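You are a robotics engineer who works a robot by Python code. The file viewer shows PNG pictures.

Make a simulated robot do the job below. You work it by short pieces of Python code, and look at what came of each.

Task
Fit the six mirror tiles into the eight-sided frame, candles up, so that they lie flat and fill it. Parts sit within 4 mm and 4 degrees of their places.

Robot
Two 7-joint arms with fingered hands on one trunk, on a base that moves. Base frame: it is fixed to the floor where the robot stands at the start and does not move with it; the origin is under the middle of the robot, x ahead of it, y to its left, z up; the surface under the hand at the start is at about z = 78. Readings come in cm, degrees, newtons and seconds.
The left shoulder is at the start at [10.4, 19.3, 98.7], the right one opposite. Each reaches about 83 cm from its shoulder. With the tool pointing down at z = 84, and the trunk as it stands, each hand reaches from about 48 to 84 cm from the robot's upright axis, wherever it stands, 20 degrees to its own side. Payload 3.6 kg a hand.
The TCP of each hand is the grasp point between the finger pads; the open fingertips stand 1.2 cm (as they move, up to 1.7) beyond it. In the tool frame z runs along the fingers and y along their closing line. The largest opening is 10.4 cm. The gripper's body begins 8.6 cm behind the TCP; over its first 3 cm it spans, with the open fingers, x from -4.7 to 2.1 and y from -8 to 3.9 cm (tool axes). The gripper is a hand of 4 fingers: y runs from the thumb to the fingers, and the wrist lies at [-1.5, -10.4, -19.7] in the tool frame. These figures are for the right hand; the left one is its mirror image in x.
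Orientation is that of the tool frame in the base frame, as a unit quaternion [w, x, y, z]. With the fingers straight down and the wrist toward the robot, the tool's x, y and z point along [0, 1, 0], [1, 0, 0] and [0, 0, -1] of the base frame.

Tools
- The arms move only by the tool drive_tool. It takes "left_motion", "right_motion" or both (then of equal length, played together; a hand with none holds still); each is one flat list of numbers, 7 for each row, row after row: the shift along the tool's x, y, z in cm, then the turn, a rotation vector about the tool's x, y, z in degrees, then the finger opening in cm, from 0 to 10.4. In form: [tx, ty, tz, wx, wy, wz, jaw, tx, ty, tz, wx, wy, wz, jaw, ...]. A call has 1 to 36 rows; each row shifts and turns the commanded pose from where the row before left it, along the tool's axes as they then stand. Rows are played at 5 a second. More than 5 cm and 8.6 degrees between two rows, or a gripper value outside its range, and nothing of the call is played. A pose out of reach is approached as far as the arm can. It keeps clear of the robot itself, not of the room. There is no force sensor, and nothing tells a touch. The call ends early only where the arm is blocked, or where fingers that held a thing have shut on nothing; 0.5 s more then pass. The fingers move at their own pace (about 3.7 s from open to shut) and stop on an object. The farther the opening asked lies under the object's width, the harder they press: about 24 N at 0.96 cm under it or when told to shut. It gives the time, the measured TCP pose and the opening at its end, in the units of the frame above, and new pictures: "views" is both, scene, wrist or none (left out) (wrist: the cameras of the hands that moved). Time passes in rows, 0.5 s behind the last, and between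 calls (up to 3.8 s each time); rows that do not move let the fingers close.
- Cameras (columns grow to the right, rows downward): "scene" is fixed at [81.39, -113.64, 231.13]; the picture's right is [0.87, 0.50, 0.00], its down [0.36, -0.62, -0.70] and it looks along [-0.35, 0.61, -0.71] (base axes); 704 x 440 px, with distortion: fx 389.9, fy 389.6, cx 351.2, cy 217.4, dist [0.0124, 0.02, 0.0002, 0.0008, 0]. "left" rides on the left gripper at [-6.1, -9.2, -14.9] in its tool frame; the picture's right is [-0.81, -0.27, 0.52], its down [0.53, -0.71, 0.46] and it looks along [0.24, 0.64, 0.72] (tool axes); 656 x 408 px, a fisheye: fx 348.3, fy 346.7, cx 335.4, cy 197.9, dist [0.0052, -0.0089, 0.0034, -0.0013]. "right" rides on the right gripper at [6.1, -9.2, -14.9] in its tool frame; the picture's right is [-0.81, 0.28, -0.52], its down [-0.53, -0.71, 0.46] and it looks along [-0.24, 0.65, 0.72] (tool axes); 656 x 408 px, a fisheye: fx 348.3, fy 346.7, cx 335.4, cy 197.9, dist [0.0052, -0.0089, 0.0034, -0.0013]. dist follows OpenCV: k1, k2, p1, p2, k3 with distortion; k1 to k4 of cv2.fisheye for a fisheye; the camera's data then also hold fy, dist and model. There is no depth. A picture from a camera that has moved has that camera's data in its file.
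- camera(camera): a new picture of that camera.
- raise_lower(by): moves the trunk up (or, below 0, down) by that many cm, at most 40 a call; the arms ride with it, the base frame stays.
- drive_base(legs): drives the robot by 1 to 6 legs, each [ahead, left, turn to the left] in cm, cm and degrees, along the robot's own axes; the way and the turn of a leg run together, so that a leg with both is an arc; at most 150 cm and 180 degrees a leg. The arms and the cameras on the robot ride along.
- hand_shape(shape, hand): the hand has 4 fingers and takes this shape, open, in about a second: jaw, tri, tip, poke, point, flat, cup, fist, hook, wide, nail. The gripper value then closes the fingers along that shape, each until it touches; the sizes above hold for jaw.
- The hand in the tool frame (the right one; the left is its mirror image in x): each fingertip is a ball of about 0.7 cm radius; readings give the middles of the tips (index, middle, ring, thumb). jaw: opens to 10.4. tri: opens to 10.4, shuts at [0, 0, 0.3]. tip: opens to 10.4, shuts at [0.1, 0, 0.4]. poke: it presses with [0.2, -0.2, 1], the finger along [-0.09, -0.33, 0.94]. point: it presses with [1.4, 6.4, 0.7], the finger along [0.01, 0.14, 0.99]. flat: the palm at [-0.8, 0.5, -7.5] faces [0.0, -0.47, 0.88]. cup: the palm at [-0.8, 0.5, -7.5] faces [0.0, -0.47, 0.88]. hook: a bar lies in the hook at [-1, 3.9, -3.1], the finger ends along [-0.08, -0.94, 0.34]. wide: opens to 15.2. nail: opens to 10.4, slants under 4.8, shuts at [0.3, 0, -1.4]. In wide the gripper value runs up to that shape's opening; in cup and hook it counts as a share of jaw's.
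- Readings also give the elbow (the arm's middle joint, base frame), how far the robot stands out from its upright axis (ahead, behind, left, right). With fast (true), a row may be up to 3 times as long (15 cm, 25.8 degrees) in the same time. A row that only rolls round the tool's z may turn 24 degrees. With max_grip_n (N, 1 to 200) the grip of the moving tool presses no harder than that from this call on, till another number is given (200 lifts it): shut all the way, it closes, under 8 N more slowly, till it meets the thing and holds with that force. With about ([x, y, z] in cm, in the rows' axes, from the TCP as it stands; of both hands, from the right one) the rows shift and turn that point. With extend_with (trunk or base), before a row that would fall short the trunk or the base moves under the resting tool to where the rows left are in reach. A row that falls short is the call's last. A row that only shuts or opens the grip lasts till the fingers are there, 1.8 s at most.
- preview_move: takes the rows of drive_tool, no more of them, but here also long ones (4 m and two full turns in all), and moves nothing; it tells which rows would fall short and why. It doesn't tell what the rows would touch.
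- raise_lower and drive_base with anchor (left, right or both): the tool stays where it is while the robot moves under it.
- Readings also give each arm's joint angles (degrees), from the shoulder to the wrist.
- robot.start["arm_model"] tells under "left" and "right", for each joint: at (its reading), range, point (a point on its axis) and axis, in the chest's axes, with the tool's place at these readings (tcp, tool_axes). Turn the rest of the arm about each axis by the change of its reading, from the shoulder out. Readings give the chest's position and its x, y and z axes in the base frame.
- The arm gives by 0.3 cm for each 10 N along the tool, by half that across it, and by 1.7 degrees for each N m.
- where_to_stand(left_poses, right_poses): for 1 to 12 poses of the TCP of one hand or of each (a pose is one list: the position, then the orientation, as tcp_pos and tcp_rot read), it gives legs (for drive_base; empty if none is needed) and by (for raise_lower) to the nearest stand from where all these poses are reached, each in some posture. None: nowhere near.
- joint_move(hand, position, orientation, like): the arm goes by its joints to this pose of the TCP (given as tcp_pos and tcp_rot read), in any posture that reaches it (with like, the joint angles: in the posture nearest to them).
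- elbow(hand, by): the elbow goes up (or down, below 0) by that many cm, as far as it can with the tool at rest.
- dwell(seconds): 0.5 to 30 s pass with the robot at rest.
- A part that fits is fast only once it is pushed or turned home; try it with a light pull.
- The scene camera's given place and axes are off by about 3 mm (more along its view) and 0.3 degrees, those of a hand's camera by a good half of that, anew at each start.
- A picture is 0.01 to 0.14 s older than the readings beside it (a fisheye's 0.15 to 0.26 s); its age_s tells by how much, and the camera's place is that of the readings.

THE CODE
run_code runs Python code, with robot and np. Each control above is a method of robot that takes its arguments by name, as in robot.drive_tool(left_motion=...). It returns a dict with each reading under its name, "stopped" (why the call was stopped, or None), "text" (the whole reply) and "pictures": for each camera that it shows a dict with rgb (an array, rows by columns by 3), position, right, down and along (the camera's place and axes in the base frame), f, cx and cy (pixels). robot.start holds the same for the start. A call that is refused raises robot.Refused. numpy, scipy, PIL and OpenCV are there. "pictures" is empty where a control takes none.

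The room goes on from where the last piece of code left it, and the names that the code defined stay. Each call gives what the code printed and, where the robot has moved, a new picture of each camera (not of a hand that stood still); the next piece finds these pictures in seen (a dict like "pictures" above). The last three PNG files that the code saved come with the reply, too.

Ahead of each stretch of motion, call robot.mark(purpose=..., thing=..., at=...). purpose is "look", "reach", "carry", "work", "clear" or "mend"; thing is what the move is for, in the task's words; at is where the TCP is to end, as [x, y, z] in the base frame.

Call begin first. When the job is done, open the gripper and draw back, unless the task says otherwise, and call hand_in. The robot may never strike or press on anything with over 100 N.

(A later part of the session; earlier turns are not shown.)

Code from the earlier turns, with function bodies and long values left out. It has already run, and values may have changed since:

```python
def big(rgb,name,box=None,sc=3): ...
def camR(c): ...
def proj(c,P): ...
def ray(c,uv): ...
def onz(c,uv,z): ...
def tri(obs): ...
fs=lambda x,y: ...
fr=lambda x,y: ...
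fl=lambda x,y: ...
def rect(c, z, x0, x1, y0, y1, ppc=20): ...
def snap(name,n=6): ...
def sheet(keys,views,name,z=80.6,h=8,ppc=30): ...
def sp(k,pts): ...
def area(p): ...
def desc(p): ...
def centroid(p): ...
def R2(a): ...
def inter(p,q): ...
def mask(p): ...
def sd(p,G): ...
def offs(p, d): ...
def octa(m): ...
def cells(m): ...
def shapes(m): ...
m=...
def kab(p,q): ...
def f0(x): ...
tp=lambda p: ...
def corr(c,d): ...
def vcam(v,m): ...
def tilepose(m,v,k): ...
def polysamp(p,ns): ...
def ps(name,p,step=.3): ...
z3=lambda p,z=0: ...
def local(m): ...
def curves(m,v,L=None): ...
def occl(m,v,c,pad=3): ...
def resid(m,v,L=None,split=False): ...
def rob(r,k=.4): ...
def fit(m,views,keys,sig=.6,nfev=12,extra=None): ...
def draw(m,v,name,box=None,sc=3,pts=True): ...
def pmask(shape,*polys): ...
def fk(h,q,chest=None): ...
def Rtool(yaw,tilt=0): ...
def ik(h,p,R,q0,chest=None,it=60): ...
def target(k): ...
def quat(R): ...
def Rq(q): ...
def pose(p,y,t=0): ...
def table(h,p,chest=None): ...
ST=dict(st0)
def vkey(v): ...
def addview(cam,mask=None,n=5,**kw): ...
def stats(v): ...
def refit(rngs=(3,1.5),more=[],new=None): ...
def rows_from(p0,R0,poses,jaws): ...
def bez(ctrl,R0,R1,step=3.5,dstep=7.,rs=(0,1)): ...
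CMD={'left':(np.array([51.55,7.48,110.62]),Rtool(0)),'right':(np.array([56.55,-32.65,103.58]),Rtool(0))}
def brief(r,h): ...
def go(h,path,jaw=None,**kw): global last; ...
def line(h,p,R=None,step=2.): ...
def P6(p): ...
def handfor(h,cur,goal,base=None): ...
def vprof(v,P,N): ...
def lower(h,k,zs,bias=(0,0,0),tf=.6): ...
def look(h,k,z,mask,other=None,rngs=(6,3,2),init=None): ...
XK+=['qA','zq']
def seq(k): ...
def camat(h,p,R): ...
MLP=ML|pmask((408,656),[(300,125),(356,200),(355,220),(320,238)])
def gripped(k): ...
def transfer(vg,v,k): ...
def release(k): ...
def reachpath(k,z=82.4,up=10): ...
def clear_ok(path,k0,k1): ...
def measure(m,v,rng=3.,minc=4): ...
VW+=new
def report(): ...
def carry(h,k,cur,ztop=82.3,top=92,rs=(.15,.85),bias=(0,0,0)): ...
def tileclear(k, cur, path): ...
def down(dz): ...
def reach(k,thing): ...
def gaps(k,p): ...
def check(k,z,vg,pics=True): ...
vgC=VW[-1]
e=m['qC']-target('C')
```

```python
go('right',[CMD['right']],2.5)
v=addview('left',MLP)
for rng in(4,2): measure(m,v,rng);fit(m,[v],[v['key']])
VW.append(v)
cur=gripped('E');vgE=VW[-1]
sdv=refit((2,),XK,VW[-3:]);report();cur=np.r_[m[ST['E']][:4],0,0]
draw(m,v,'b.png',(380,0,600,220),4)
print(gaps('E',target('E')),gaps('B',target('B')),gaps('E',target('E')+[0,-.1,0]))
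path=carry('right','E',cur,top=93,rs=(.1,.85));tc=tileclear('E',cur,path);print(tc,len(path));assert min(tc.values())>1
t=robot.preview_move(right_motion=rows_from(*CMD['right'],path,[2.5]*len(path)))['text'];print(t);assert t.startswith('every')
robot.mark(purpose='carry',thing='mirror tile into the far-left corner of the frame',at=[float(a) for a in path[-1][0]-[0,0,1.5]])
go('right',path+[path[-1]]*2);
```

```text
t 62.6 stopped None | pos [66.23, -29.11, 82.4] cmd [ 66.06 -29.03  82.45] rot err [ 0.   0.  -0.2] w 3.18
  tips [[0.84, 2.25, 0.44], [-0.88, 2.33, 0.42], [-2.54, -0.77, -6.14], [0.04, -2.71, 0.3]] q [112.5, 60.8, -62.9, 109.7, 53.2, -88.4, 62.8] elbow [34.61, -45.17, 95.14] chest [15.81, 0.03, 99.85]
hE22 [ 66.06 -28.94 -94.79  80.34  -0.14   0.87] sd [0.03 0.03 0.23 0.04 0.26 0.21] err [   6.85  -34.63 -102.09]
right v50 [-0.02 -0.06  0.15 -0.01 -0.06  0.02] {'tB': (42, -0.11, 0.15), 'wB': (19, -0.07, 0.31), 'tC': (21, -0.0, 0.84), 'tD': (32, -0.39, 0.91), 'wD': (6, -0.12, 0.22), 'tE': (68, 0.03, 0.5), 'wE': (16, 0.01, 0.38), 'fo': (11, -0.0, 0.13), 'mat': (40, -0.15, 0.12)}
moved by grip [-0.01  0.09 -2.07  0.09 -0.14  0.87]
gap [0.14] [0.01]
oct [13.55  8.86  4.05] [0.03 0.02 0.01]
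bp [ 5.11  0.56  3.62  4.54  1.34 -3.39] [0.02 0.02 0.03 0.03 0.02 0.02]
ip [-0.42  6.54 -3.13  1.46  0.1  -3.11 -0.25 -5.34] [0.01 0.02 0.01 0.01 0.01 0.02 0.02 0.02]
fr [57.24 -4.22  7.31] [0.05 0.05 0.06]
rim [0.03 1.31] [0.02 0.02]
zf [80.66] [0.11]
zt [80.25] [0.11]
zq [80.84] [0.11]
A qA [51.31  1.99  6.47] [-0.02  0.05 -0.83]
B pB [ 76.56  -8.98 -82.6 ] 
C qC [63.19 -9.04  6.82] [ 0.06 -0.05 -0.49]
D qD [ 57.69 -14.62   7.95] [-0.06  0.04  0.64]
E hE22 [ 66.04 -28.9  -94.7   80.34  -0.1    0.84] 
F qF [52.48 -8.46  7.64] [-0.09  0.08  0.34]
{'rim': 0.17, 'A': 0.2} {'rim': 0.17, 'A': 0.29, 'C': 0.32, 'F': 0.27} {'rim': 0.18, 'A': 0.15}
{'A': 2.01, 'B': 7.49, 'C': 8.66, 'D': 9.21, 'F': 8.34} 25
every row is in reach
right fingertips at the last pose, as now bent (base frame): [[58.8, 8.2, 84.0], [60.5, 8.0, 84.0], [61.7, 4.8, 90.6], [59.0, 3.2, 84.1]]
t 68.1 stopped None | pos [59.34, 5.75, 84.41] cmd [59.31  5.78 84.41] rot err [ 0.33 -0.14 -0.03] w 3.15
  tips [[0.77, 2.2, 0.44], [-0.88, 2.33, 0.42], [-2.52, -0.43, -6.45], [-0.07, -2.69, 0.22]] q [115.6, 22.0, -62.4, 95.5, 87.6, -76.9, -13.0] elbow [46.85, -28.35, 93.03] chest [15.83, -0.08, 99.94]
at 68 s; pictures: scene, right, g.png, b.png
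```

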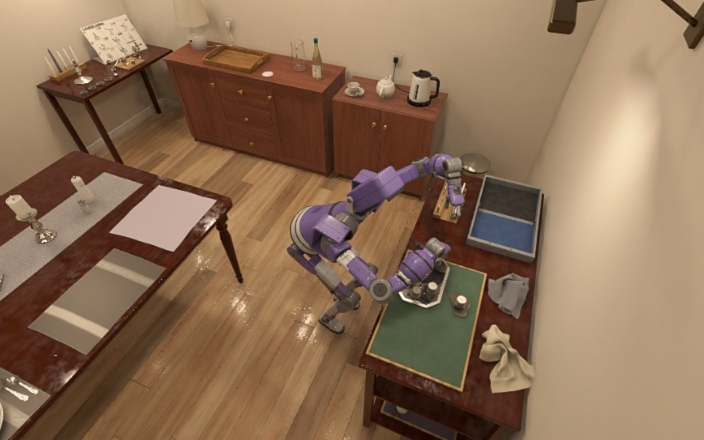

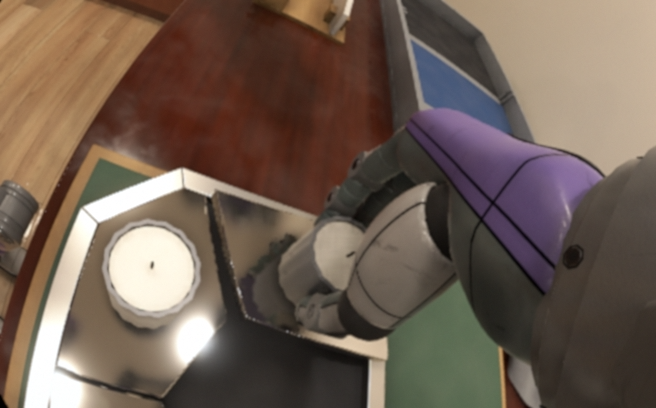

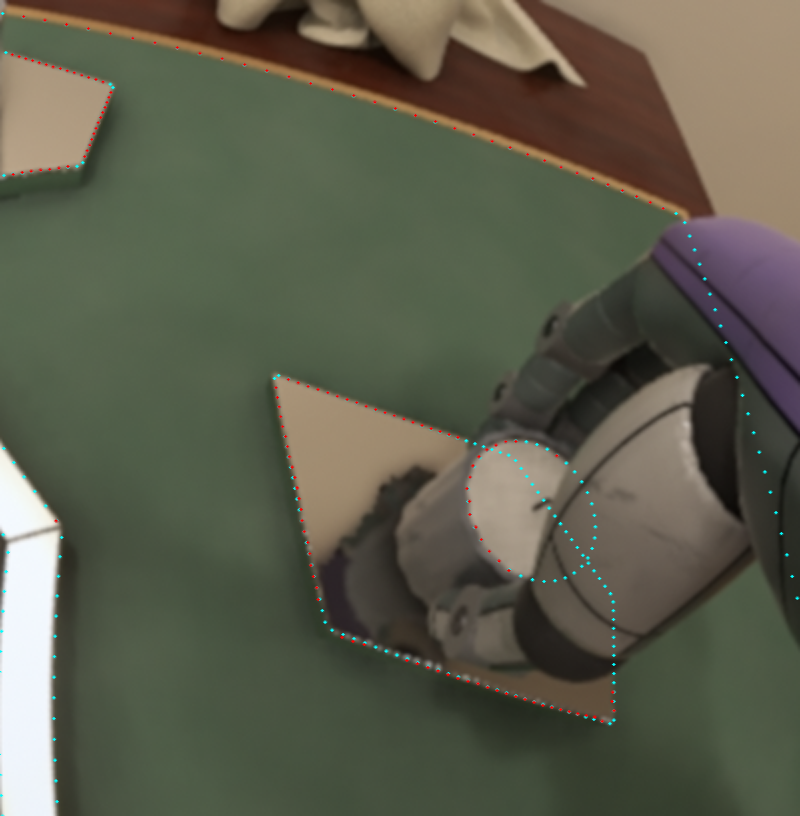

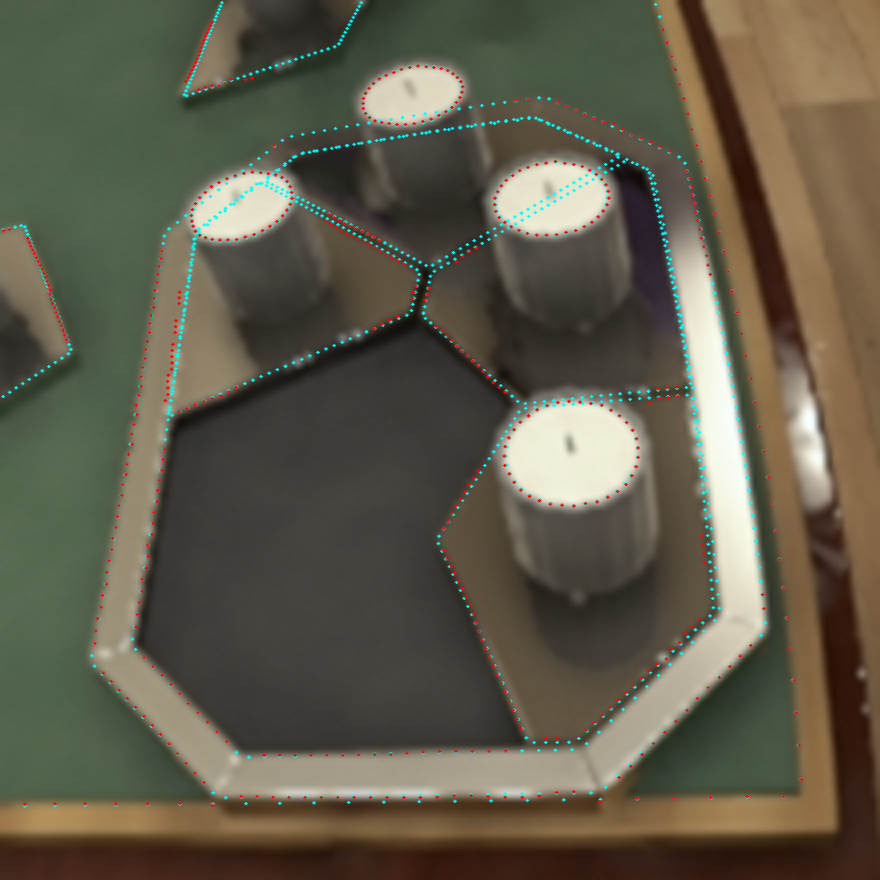

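```python
vs=check('E',82.3,vgE,False);m['tmp']=m[ST['E']].copy()
draw(m,vs[0],'a.png',(0,130,440,408),3);draw(m,vs[1],'b.png',(380,0,600,220),4);big(vs[0]['c']['rgb'],'c.png',(180,160,420,400),5)
```

```text
hE23 [59.41  5.71  9.34 82.28 -0.35  0.05] sd [0.02 0.02 0.22 0.02 0.3  0.2 ] err [ 0.21 -0.01  2.03]
right v51 [-0.06  0.01  0.04  0.01 -0.03  0.1 ] {'tA': (57, -0.42, 0.81), 'wA': (36, 0.19, 0.21), 'tE': (49, -0.08, 0.74), 'wE': (18, -0.01, 0.31), 'tF': (13, -1.12, 0.81), 'fi': (14, -0.27, 0.08), 'fo': (39, -0.04, 0.21), 'mat': (25, -0.06, 0.12)}
left v52 [ 0.05 -0.02  0.    0.01 -0.01  0.02] {'tA': (22, -0.7, 0.9), 'wA': (36, 0.09, 0.15), 'tB': (28, 0.02, 0.27), 'wB': (36, -0.09, 0.17), 'tC': (22, -0.5, 0.44), 'wC': (14, -0.17, 0.13), 'tD': (12, -0.04, 0.24), 'wD': (36, -0.31, 0.15), 'tE': (39, 0.17, 0.59), 'wE': (25, -0.1, 0.47), 'tF': (25, -0.18, 0.35), 'wF': (36, -0.05, 0.19), 'fi': (17, 0.02, 0.24), 'fo': (90, -0.03, 0.38), 'mat': (89, 0.08, 0.17)}
rigid [59.34  5.7   7.44 82.41 -0.54 -0.38] err [ 0.15 -0.03  0.13]
gaps {'rim': -0.09, 'A': 0.24}
at 68 s; pictures: a.png, b.png, c.png
```

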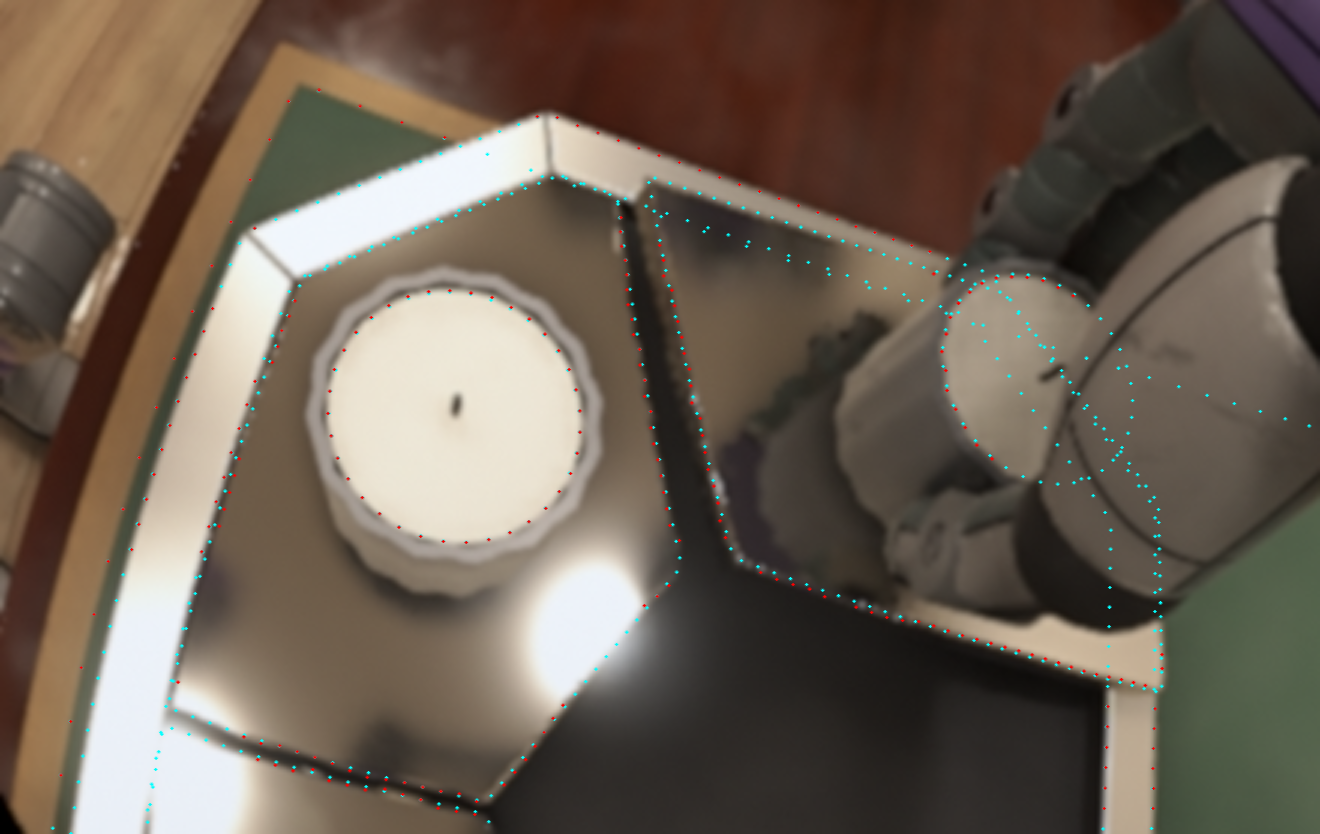

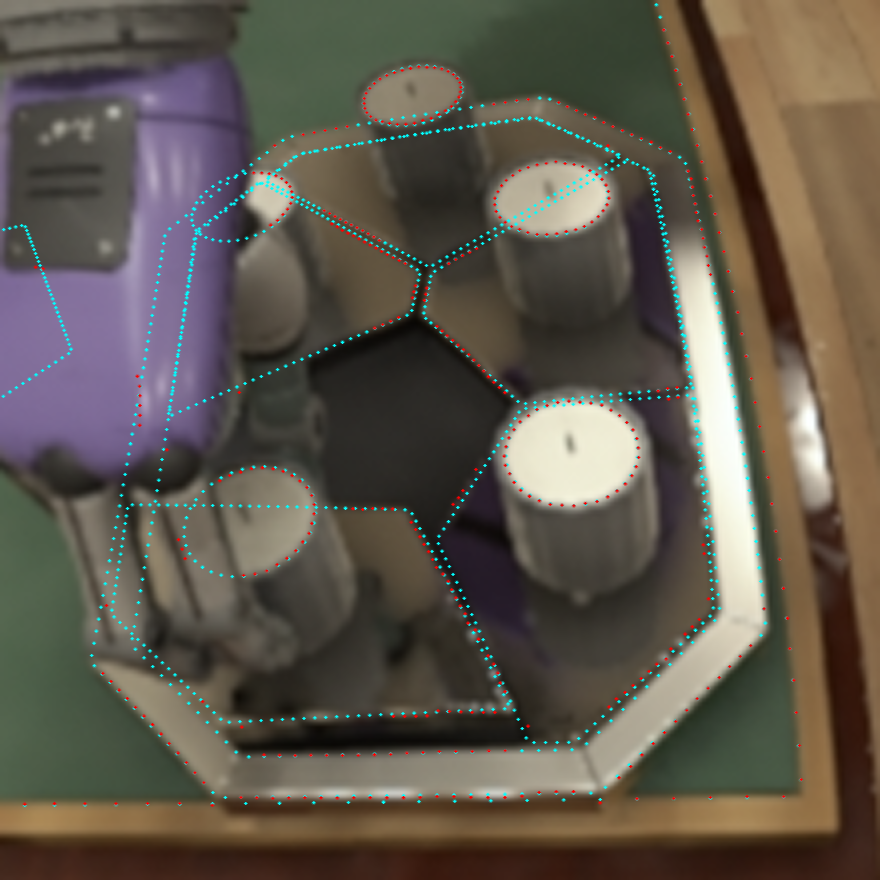

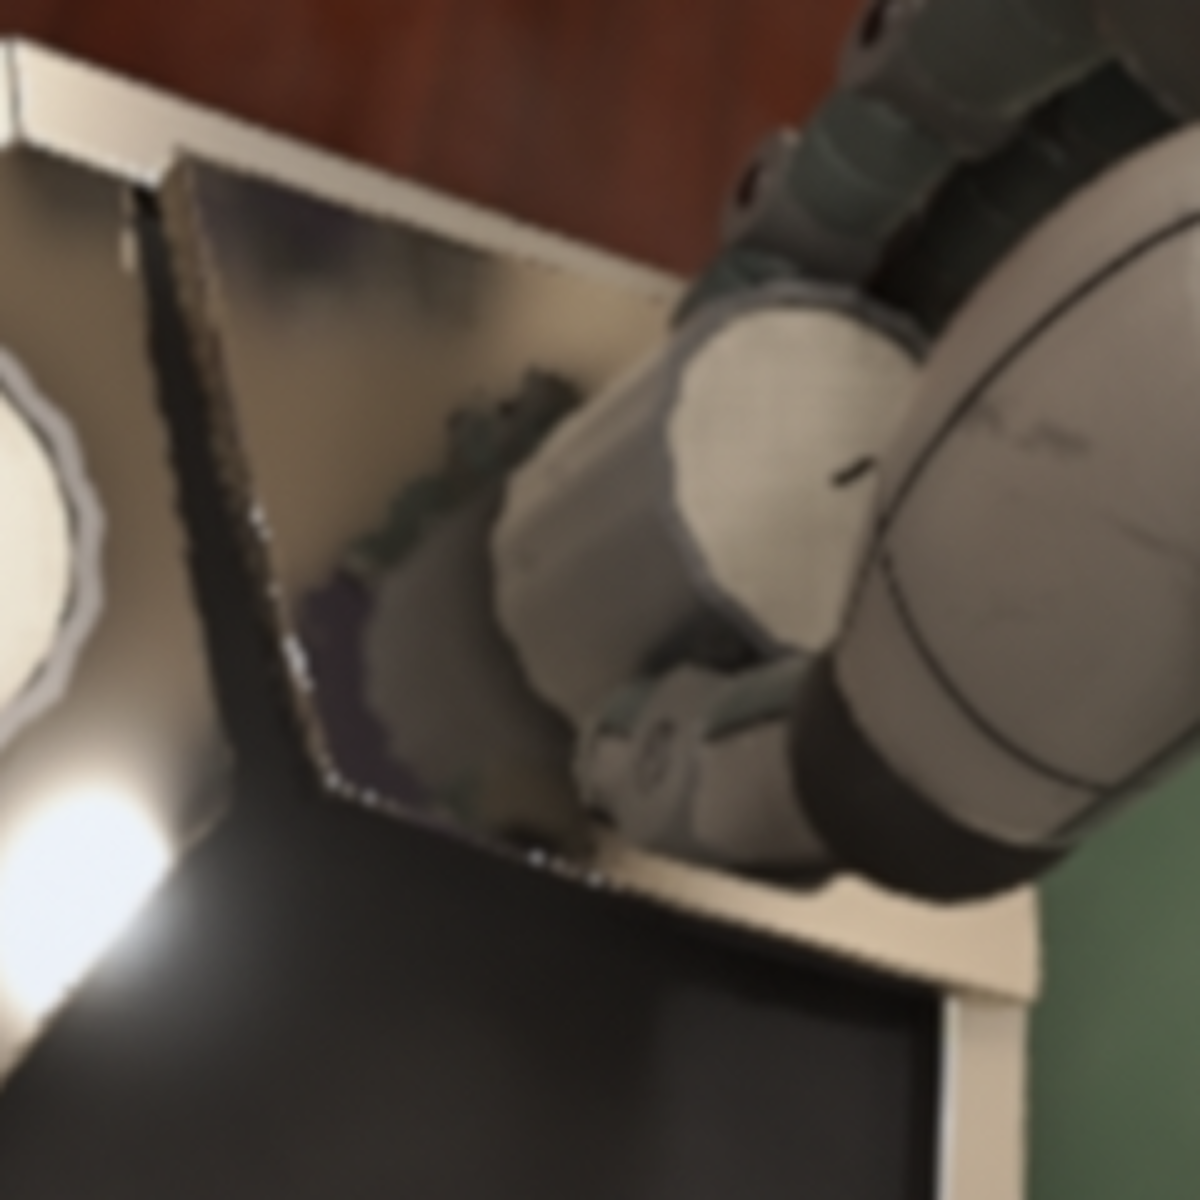

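```python
vgE=vs[0];m[ST['E']]=np.array([59.39,5.71,9.15,82.32,-.4,0])
lower('right','E',[82.1,82.0,82.0,82.0],bias=(.04,-.06,0),tf=.5)
vs=check('E',82.0,vgE,False)
```

```text
t 69.2 stopped None | pos [59.27, 5.76, 84.08] cmd [59.16  5.73 84.09] rot err [ 0.14 -0.02  0.2 ] w 3.16
  tips [[0.77, 2.2, 0.44], [-0.88, 2.33, 0.42], [-2.52, -0.43, -6.45], [0.04, -2.74, 0.27]] q [115.1, 22.5, -62.7, 96.8, 86.2, -76.3, -10.6] elbow [46.63, -28.92, 92.98] chest [15.83, -0.08, 99.94]
hE24 [59.27  5.64  7.41 81.86 -0.51 -0.09] sd [0.02 0.02 0.21 0.02 0.27 0.2 ] err [ 0.07 -0.08  0.1 ]
right v53 [ 0.01  0.07 -0.17  0.01  0.    0.03] {'tA': (63, -0.69, 0.76), 'wA': (36, 0.26, 0.24), 'tE': (54, -0.14, 0.7), 'wE': (18, 0.06, 0.3), 'tF': (10, -0.8, 0.41), 'fi': (10, -0.09, 0.28), 'fo': (35, -0.08, 0.17), 'mat': (25, -0.03, 0.2)}
left v54 [ 0.05 -0.01  0.01  0.04 -0.01  0.03] {'tA': (16, -0.54, 0.85), 'wA': (36, 0.08, 0.15), 'tB': (34, -0.07, 0.19), 'wB': (36, -0.12, 0.15), 'tC': (33, -0.45, 0.46), 'wC': (15, -0.07, 0.48), 'tD': (13, -0.04, 0.38), 'wD': (36, -0.25, 0.16), 'tE': (45, 0.16, 0.5), 'wE': (23, -0.13, 0.28), 'tF': (25, -0.23, 0.45), 'wF': (36, -0.09, 0.19), 'fi': (17, 0.04, 0.33), 'fo': (98, 0.02, 0.41), 'mat': (88, 0.07, 0.18)}
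rigid [59.24  5.64  7.3  81.92 -0.35  0.04] err [ 0.04 -0.08 -0.  ]
gaps {'rim': 0.12, 'A': 0.21}
at 69 s; pictures: scene, right
```

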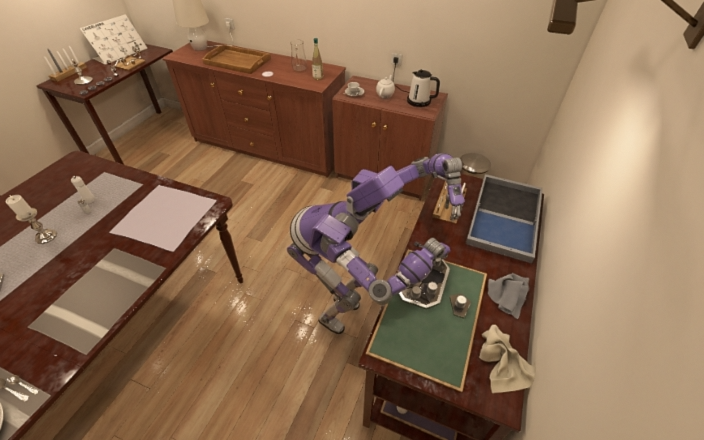

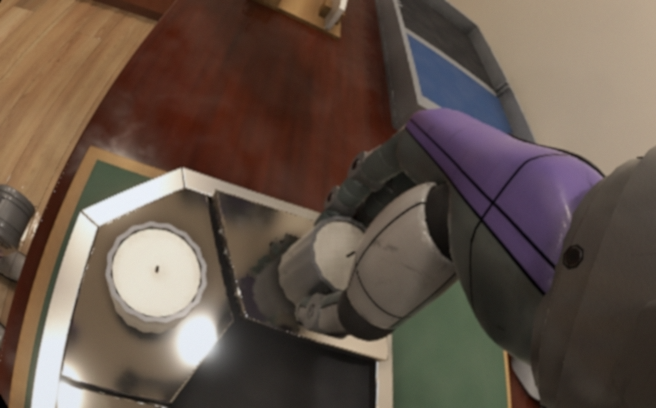

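```python
lower('right','E',[81.7,81.45,81.2,81.2,81.2],bias=(.02,-.06,0),tf=0)
vs=check('E',81.2,vgE,False);draw(m,vs[0],'a.png',(0,130,440,408),3)
```

```text
t 70.5 stopped None | pos [59.27, 5.76, 83.39] cmd [59.12  5.75 83.4 ] rot err [ 0.14 -0.02  0.25] w 3.07
  tips [[0.86, 2.23, 0.38], [-0.81, 2.32, 0.45], [-2.52, -0.43, -6.45], [0.04, -2.74, 0.27]] q [114.4, 22.5, -63.0, 97.0, 85.6, -75.8, -10.7] elbow [46.65, -28.88, 92.6] chest [15.83, -0.08, 99.94]
hE25 [59.16  5.78  7.46 81.27 -0.34 -0.39] sd [0.02 0.01 0.2  0.02 0.24 0.21] err [-0.03  0.05  0.16]
right v55 [ 0.07  0.03  0.01  0.03 -0.01  0.08] {'tA': (48, -0.27, 0.82), 'wA': (36, 0.28, 0.28), 'tE': (50, -0.16, 0.58), 'wE': (18, 0.06, 0.29), 'tF': (7, -1.24, 0.38), 'fi': (12, -0.27, 0.25), 'fo': (41, -0.08, 0.19), 'mat': (24, -0.08, 0.09)}
left v56 [ 0.05 -0.01  0.01  0.03 -0.01  0.02] {'tA': (16, -0.58, 1.0), 'wA': (36, 0.08, 0.16), 'tB': (40, -0.02, 0.34), 'wB': (36, -0.13, 0.14), 'tC': (25, -0.51, 0.53), 'wC': (22, 0.07, 0.88), 'tD': (13, -0.03, 0.4), 'wD': (36, -0.25, 0.17), 'tE': (42, 0.09, 0.44), 'wE': (23, -0.1, 0.19), 'tF': (26, -0.17, 0.43), 'wF': (36, -0.09, 0.2), 'fi': (4, 0.28, 1.18), 'fo': (106, 0.03, 0.48), 'mat': (88, 0.08, 0.17)}
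rigid [59.19  5.76  7.42 81.31 -0.35  0.03] err [-0.01  0.03  0.11]
gaps {'rim': 0.12, 'A': 0.19}
at 71 s; pictures: scene, right, a.png
```

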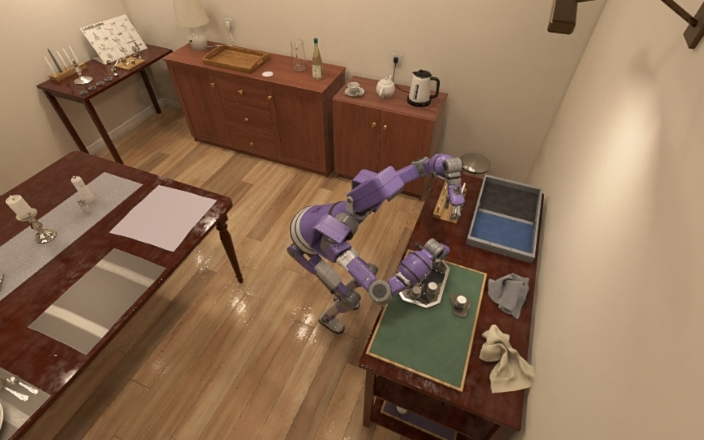

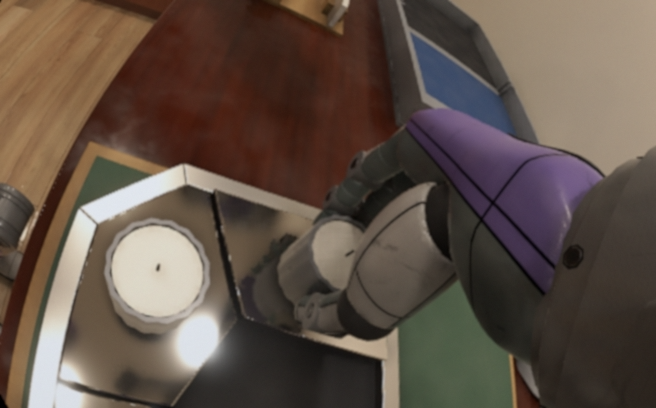

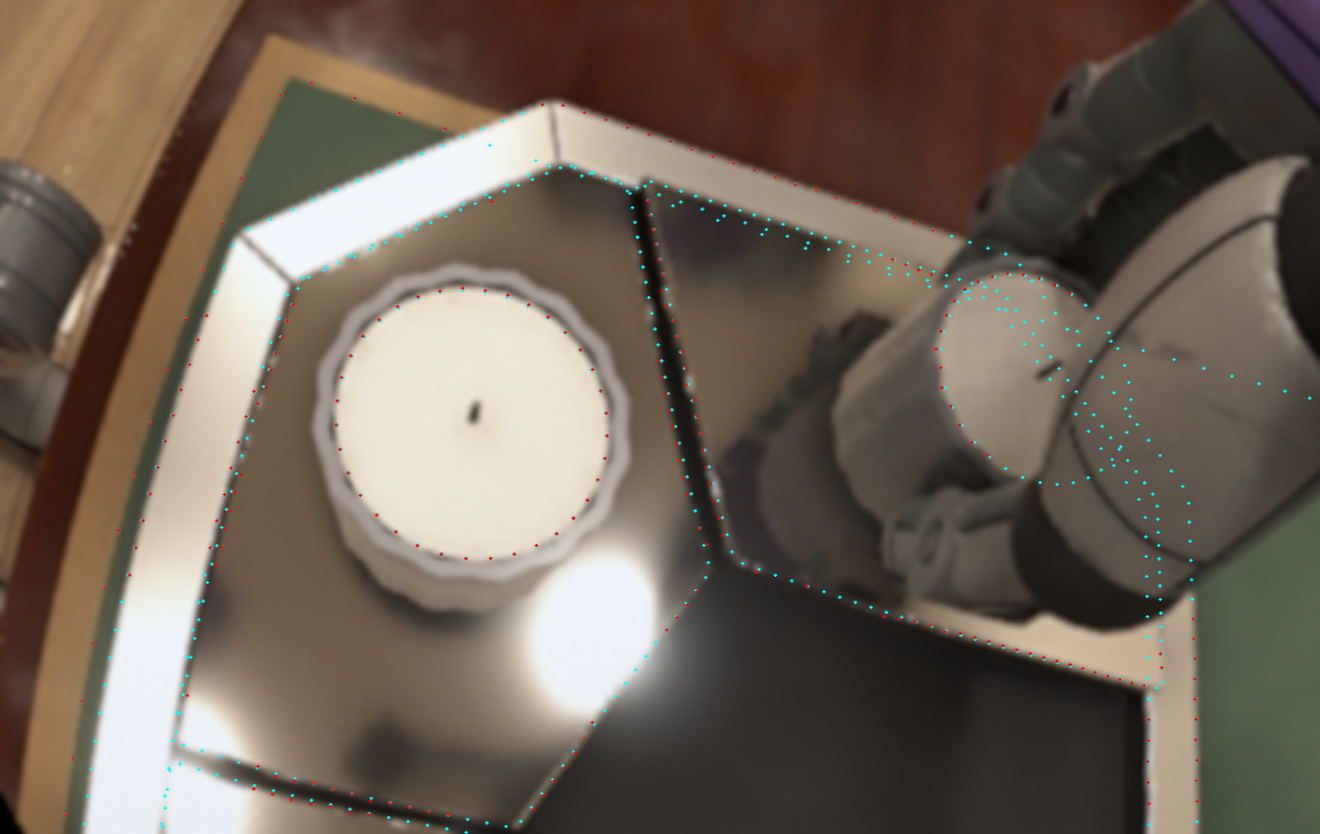

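```python
down(.42)
vs=release('E');e=m['qE']-target('E');print(e,gaps('B',target('B')));assert np.abs(e[:2]).max()<.15 and abs(e[2])<1.2 and min(gaps('B',target('B')).values())>.15
reach('B','last mirror tile, by its candle')
```

```text
t 71.4 stopped None | pos [59.18, 5.8, 82.99] cmd [59.12  5.75 82.98] rot err [ 0.14 -0.02  0.14] w 3.09
  tips [[0.86, 2.23, 0.38], [-0.81, 2.32, 0.45], [-2.52, -0.43, -6.45], [0.04, -2.74, 0.27]] q [113.9, 22.7, -63.1, 97.3, 85.2, -75.4, -10.7] elbow [46.32, -28.83, 92.39] chest [15.82, -0.07, 99.94]
t 72.8 stopped None | pos [59.09, 5.79, 82.97] cmd [59.12  5.75 82.98] rot err [ 0.14 -0.02  0.25] w 5.79
  tips [[0.87, 3.64, 0.44], [-0.81, 3.57, 0.5], [-2.55, -0.66, -5.6], [0.02, -3.73, 0.29]] q [113.8, 22.7, -63.2, 97.3, 85.1, -75.4, -10.8] elbow [46.32, -28.83, 92.39] chest [15.82, -0.08, 99.94]
hE26 [59.02  5.81  7.33 80.88  0.52  1.37] sd [0.03 0.02 0.3  0.02 0.28 0.43] err [-0.18  0.09  0.03]
right v57 [ 0.02  0.    0.   -0.01  0.04  0.01] {'tA': (36, -0.16, 0.74), 'wA': (36, 0.34, 0.21), 'tE': (45, 0.1, 0.51), 'wE': (12, 0.15, 0.36), 'tF': (6, -1.15, 0.59), 'fi': (16, -0.12, 0.45), 'fo': (41, -0.11, 0.16), 'mat': (24, -0.06, 0.13)}
left v58 [ 0.06 -0.02  0.01  0.03 -0.02  0.02] {'tA': (18, -0.49, 0.97), 'wA': (36, 0.09, 0.16), 'tB': (39, -0.07, 0.54), 'wB': (36, -0.06, 0.15), 'tC': (24, -0.53, 0.49), 'wC': (12, 0.63, 1.02), 'tD': (14, 0.13, 0.46), 'wD': (36, -0.25, 0.15), 'tE': (34, -0.19, 0.74), 'wE': (26, 0.02, 0.36), 'tF': (20, 0.01, 0.34), 'wF': (36, -0.08, 0.18), 'fi': (1, -0.64, 0.0), 'fo': (85, 0.03, 0.39), 'mat': (87, 0.1, 0.15)}
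[-0.18  0.09  0.03] {'rim': 0.17, 'A': 0.29, 'C': 0.32, 'E': 0.36, 'F': 0.27}
Traceback (most recent call last):
  File "code54", line 3, in <module>
    vs=release('E');e=m['qE']-target('E');print(e,gaps('B',target('B')));assert np.abs(e[:2]).max()<.15 and abs(e[2])<1.2 and min(gaps('B',target('B')).values())>.15
                                                                                ^^^^^^^^^^^^^^^^^^^^^^^^^^^^^^^^^^^^^^^^^^^^^^^^^^^^^^^^^^^^^^^^^^^^^^^^^^^^^^^^^^^^^
AssertionError
at 73 s; pictures: scene, right
```

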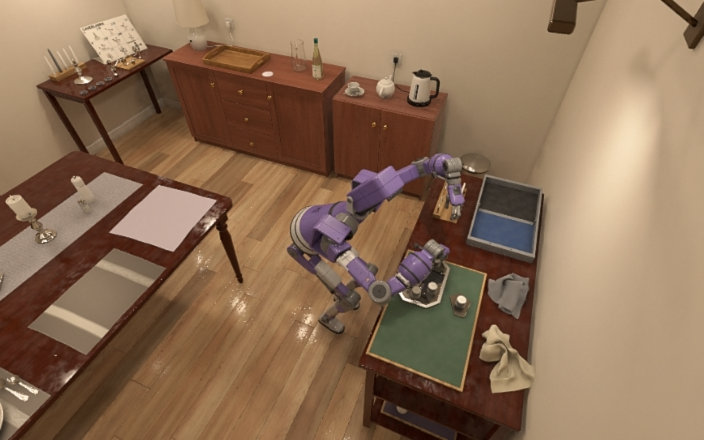

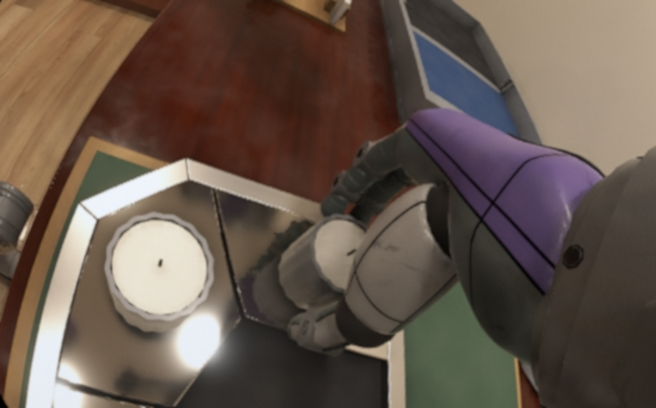

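```python
draw(m,vs[0],'a.png',(120,130,440,408),4);big(vs[1]['c']['rgb'],'b.png',(380,0,600,220),4);print(gaps('E',m['qE']))
```

```text
{'rim': 0.06, 'A': 0.09}
at 73 s; pictures: a.png, b.png
```

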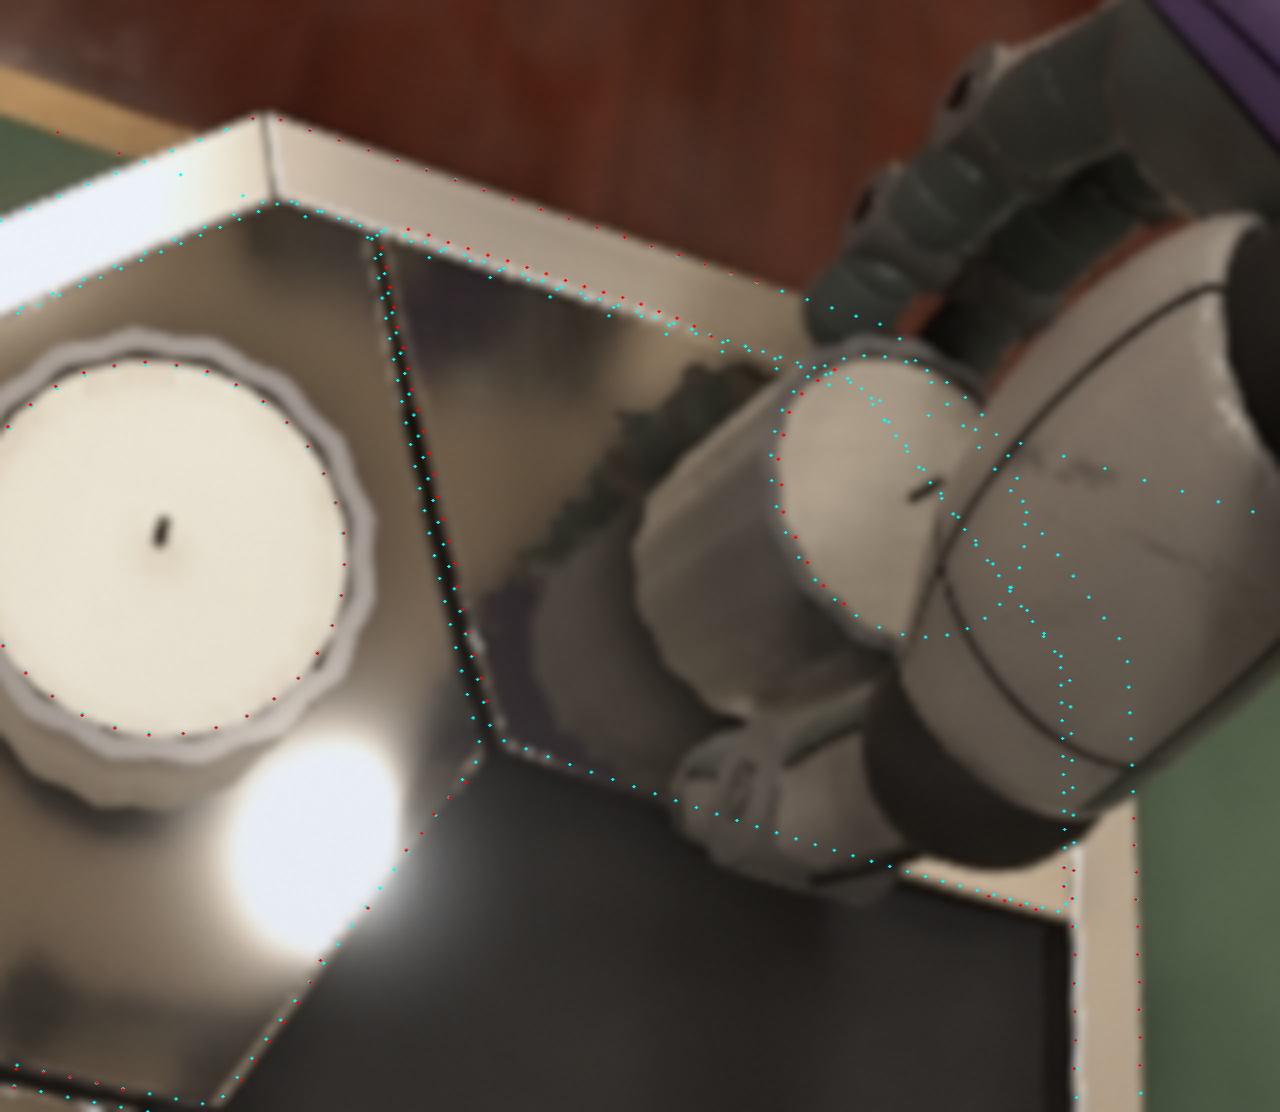

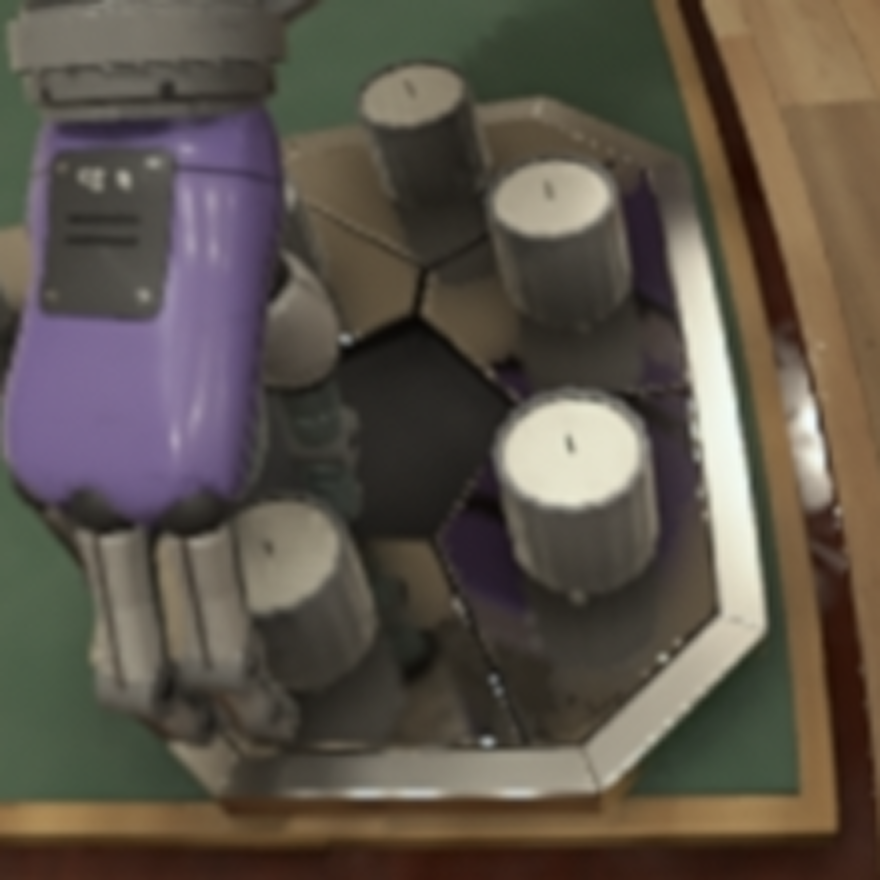

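```python
reach('B','last mirror tile, by its candle')
go('right',[CMD['right']],2.5)
v=addview('left',MLP)
for rng in(4,2): measure(m,v,rng);fit(m,[v],[v['key']])
VW.append(v)
cur=gripped('B');vgB=VW[-1]
sdv=refit((2,1.5),XK,VW[-3:]);report();cur=np.r_[m[ST['B']][:4],0,0]
draw(m,v,'b.png',(380,0,600,220),4)
print(gaps('B',target('B')))
path=carry('right','B',cur,top=93.5,rs=(.15,.8));tc=tileclear('B',cur,path);print(tc,len(path))
print(robot.preview_move(right_motion=rows_from(*CMD['right'],path,[2.5]*len(path)))['text'])
p1,R1=path[-1]
for j in 'ACDEF': print(j,(np.r_[m[ST[j]][:2],84.9]-(p1-[0,0,1.45]))@R1)
```

```text
every row is in reach
right fingertips at the last pose, as now bent (base frame): [[61.3, 1.7, 88.6], [62.6, 0.7, 88.5], [61.4, -3.8, 94.6], [57.6, -4.7, 88.7]]
t 78.9 stopped None | pos [76.58, -8.86, 82.46] cmd [76.56 -8.98 82.45] rot err [ 0.21  0.1  -0.13] w 6.3
  tips [[0.9, 3.8, 0.39], [-0.95, 3.78, 0.53], [-2.49, -0.71, -5.49], [-0.02, -3.92, 0.25]] q [125.1, 15.7, -76.7, 70.1, 45.3, -98.6, 84.1] elbow [48.26, -24.97, 97.63] chest [15.83, -0.09, 99.92]
t 80.4 stopped None | pos [76.59, -8.84, 82.44] cmd [76.56 -8.98 82.45] rot err [ 0.21  0.1  -0.13] w 3.12
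  tips [[0.92, 2.24, 0.33], [-0.84, 2.28, 0.38], [-2.52, -0.7, -6.16], [0.02, -2.73, 0.33]] q [125.1, 15.6, -76.7, 70.1, 45.2, -98.6, 84.1] elbow [47.86, -24.82, 97.49] chest [15.83, -0.08, 99.92]
hB27 [ 76.39  -8.88 -82.87  80.5   -0.38   0.06] sd [0.04 0.06 0.37 0.08 0.34 0.23] err [ 16.55  -7.14 -90.17]
right v60 [ 0.02  0.2   0.02 -0.07  0.01 -0.04] {'tB': (58, 0.05, 0.25), 'wB': (15, 0.02, 0.35), 'fo': (1, -0.05, 0.0), 'mat': (23, -0.11, 0.1)}
moved by grip [-0.17  0.09 -0.27  0.25 -0.38  0.06]
gap [0.14] [0.01]
oct [13.55  8.85  4.04] [0.03 0.02 0.01]
bp [ 5.12  0.57  3.61  4.54  1.34 -3.4 ] [0.02 0.02 0.03 0.03 0.02 0.02]
ip [-0.43  6.54 -3.13  1.46  0.1  -3.11 -0.25 -5.33] [0.01 0.02 0.01 0.01 0.01 0.02 0.02 0.02]
fr [57.28 -4.24  7.29] [0.04 0.04 0.06]
rim [0.03 1.32] [0.02 0.02]
zf [80.65] [0.11]
zt [80.24] [0.11]
zq [80.83] [0.11]
A qA [51.35  1.98  6.52] [-0.02  0.05 -0.78]
B hB27 [ 76.42  -8.93 -82.94  80.52  -0.39   0.09] 
C qC [63.24 -9.07  6.77] [ 0.07 -0.05 -0.52]
D qD [ 57.73 -14.65   7.91] [-0.06  0.04  0.61]
E qE [59.16  5.78  6.56] [-0.06  0.07 -0.73]
F qF [52.52 -8.48  7.58] [-0.09  0.08  0.29]
{'rim': 0.17, 'A': 0.29, 'C': 0.32, 'E': 0.27, 'F': 0.27}
{'A': 2.28, 'C': 2.15, 'D': 4.22, 'E': 1.65, 'F': 2.65} 25
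every row is in reach
right fingertips at the last pose, as now bent (base frame): [[60.5, 0.7, 83.9], [62.0, -0.3, 83.9], [61.5, -3.6, 90.4], [58.3, -3.7, 84.0]]
A [ 9.03 -2.25 -2.12]
C [-7.11 -3.98 -2.12]
D [ -6.03 -11.75  -2.12]
E [ 5.04  5.48 -2.12]
F [ 1.83 -9.92 -2.12]
at 80 s; pictures: scene, right, g.png, b.png
```

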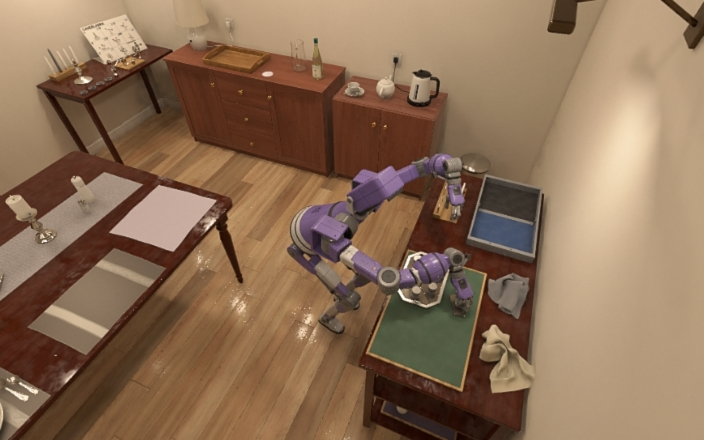

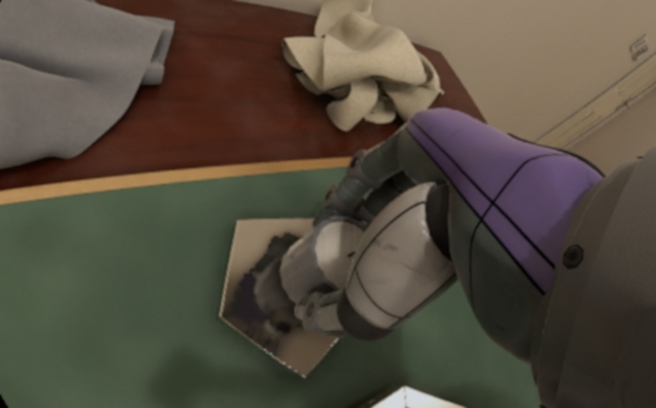

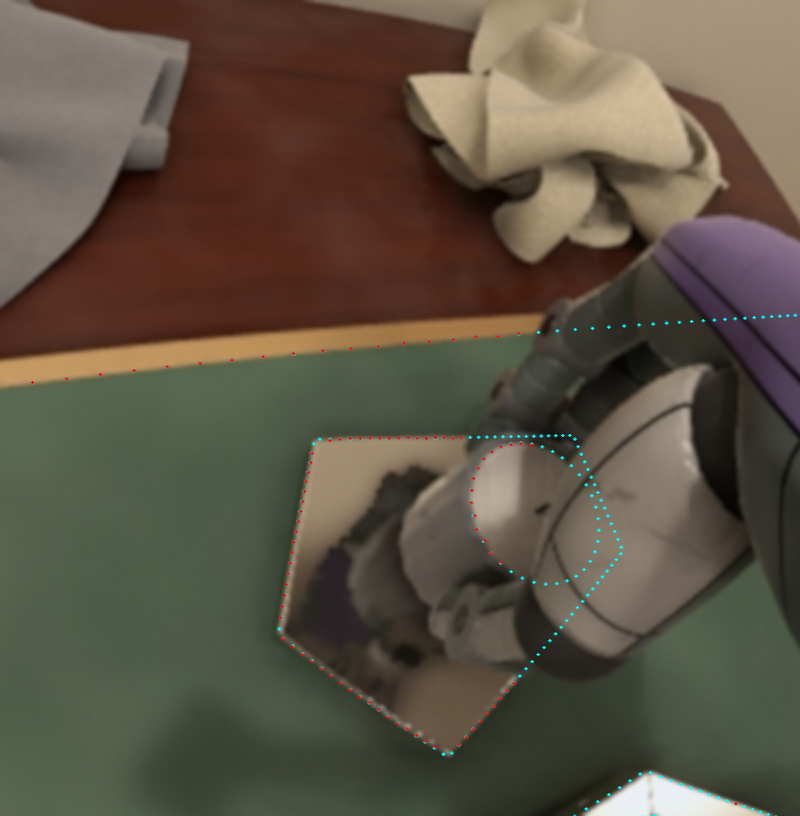

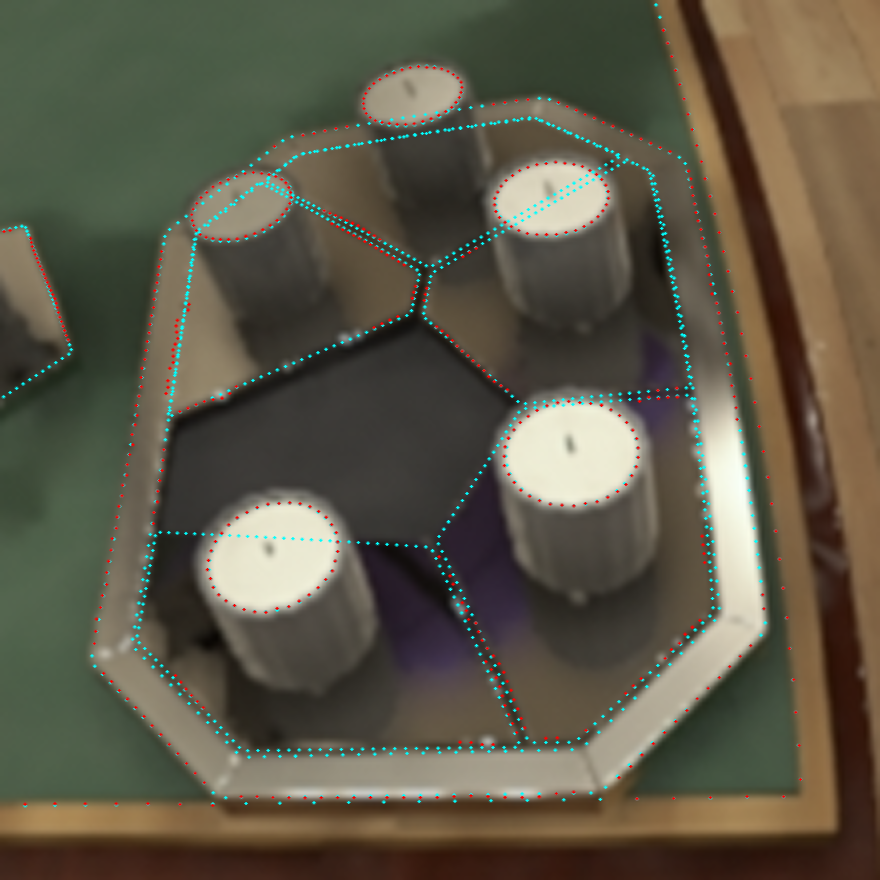

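```python
cur=np.array([76.5,-8.95,-82.8,80.3,0,0])
path=carry('right','B',cur,82.35,top=93.5,rs=(.15,.8),bias=(-.05,0,0));tc=tileclear('B',cur,path);assert min(tc.values())>1
robot.mark(purpose='carry',thing='last mirror tile into the gap in the frame',at=[float(a) for a in path[-1][0]-[0,0,1.5]])
go('right',path+[path[-1]]*2)
vs=check('B',82.3,vgB)
```

```text
t 86.0 stopped None | pos [59.82, -1.77, 84.69] cmd [59.85 -1.71 84.5 ] rot err [ 0.22 -0.07 -0.07] w 3.11
  tips [[0.92, 2.24, 0.33], [-0.84, 2.28, 0.38], [-2.52, -0.45, -6.55], [0.02, -2.73, 0.33]] q [115.3, 36.3, -63.0, 111.5, 75.0, -76.0, 18.3] elbow [43.51, -35.88, 93.87] chest [15.81, -0.08, 99.99]
hB28 [59.86 -1.75  7.07 82.31  0.78  0.89] sd [0.02 0.01 0.38 0.02 0.24 0.24] err [-0.01  0.02 -0.22]
right v61 [-0.03 -0.09 -0.02  0.   -0.02  0.03] {'tA': (49, -0.57, 0.55), 'wA': (36, 0.14, 0.15), 'tB': (54, -0.21, 0.72), 'wB': (18, 0.03, 0.35), 'tC': (3, -1.02, 0.69), 'wC': (27, -0.1, 0.32), 'tE': (26, 1.03, 0.77), 'wE': (36, -0.1, 0.25), 'tF': (28, -0.74, 0.38), 'wF': (7, 0.07, 0.14), 'fo': (37, 0.09, 0.25), 'mat': (27, -0.03, 0.31)}
left v62 [ 0.02 -0.01  0.01  0.02 -0.    0.03] {'tA': (35, -0.28, 0.44), 'wA': (36, 0.08, 0.17), 'tB': (28, -0.09, 0.47), 'wB': (36, -0.18, 0.18), 'tC': (6, -0.11, 0.63), 'wC': (22, -0.17, 0.4), 'tD': (3, 0.76, 0.06), 'wD': (36, -0.26, 0.29), 'tE': (53, -0.47, 0.66), 'wE': (24, -0.03, 0.15), 'tF': (8, -0.2, 0.29), 'wF': (36, -0.09, 0.16), 'fo': (129, 0.0, 0.34), 'mat': (91, 0.07, 0.17)}
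rigid [59.83 -1.74  7.23 82.53  0.32 -0.49] err [-0.05  0.02 -0.06]
gaps {'rim': 0.19, 'A': 0.26, 'C': 0.37, 'E': 0.26, 'F': 0.26}
at 86 s; pictures: scene, right, a.png, b.png
```

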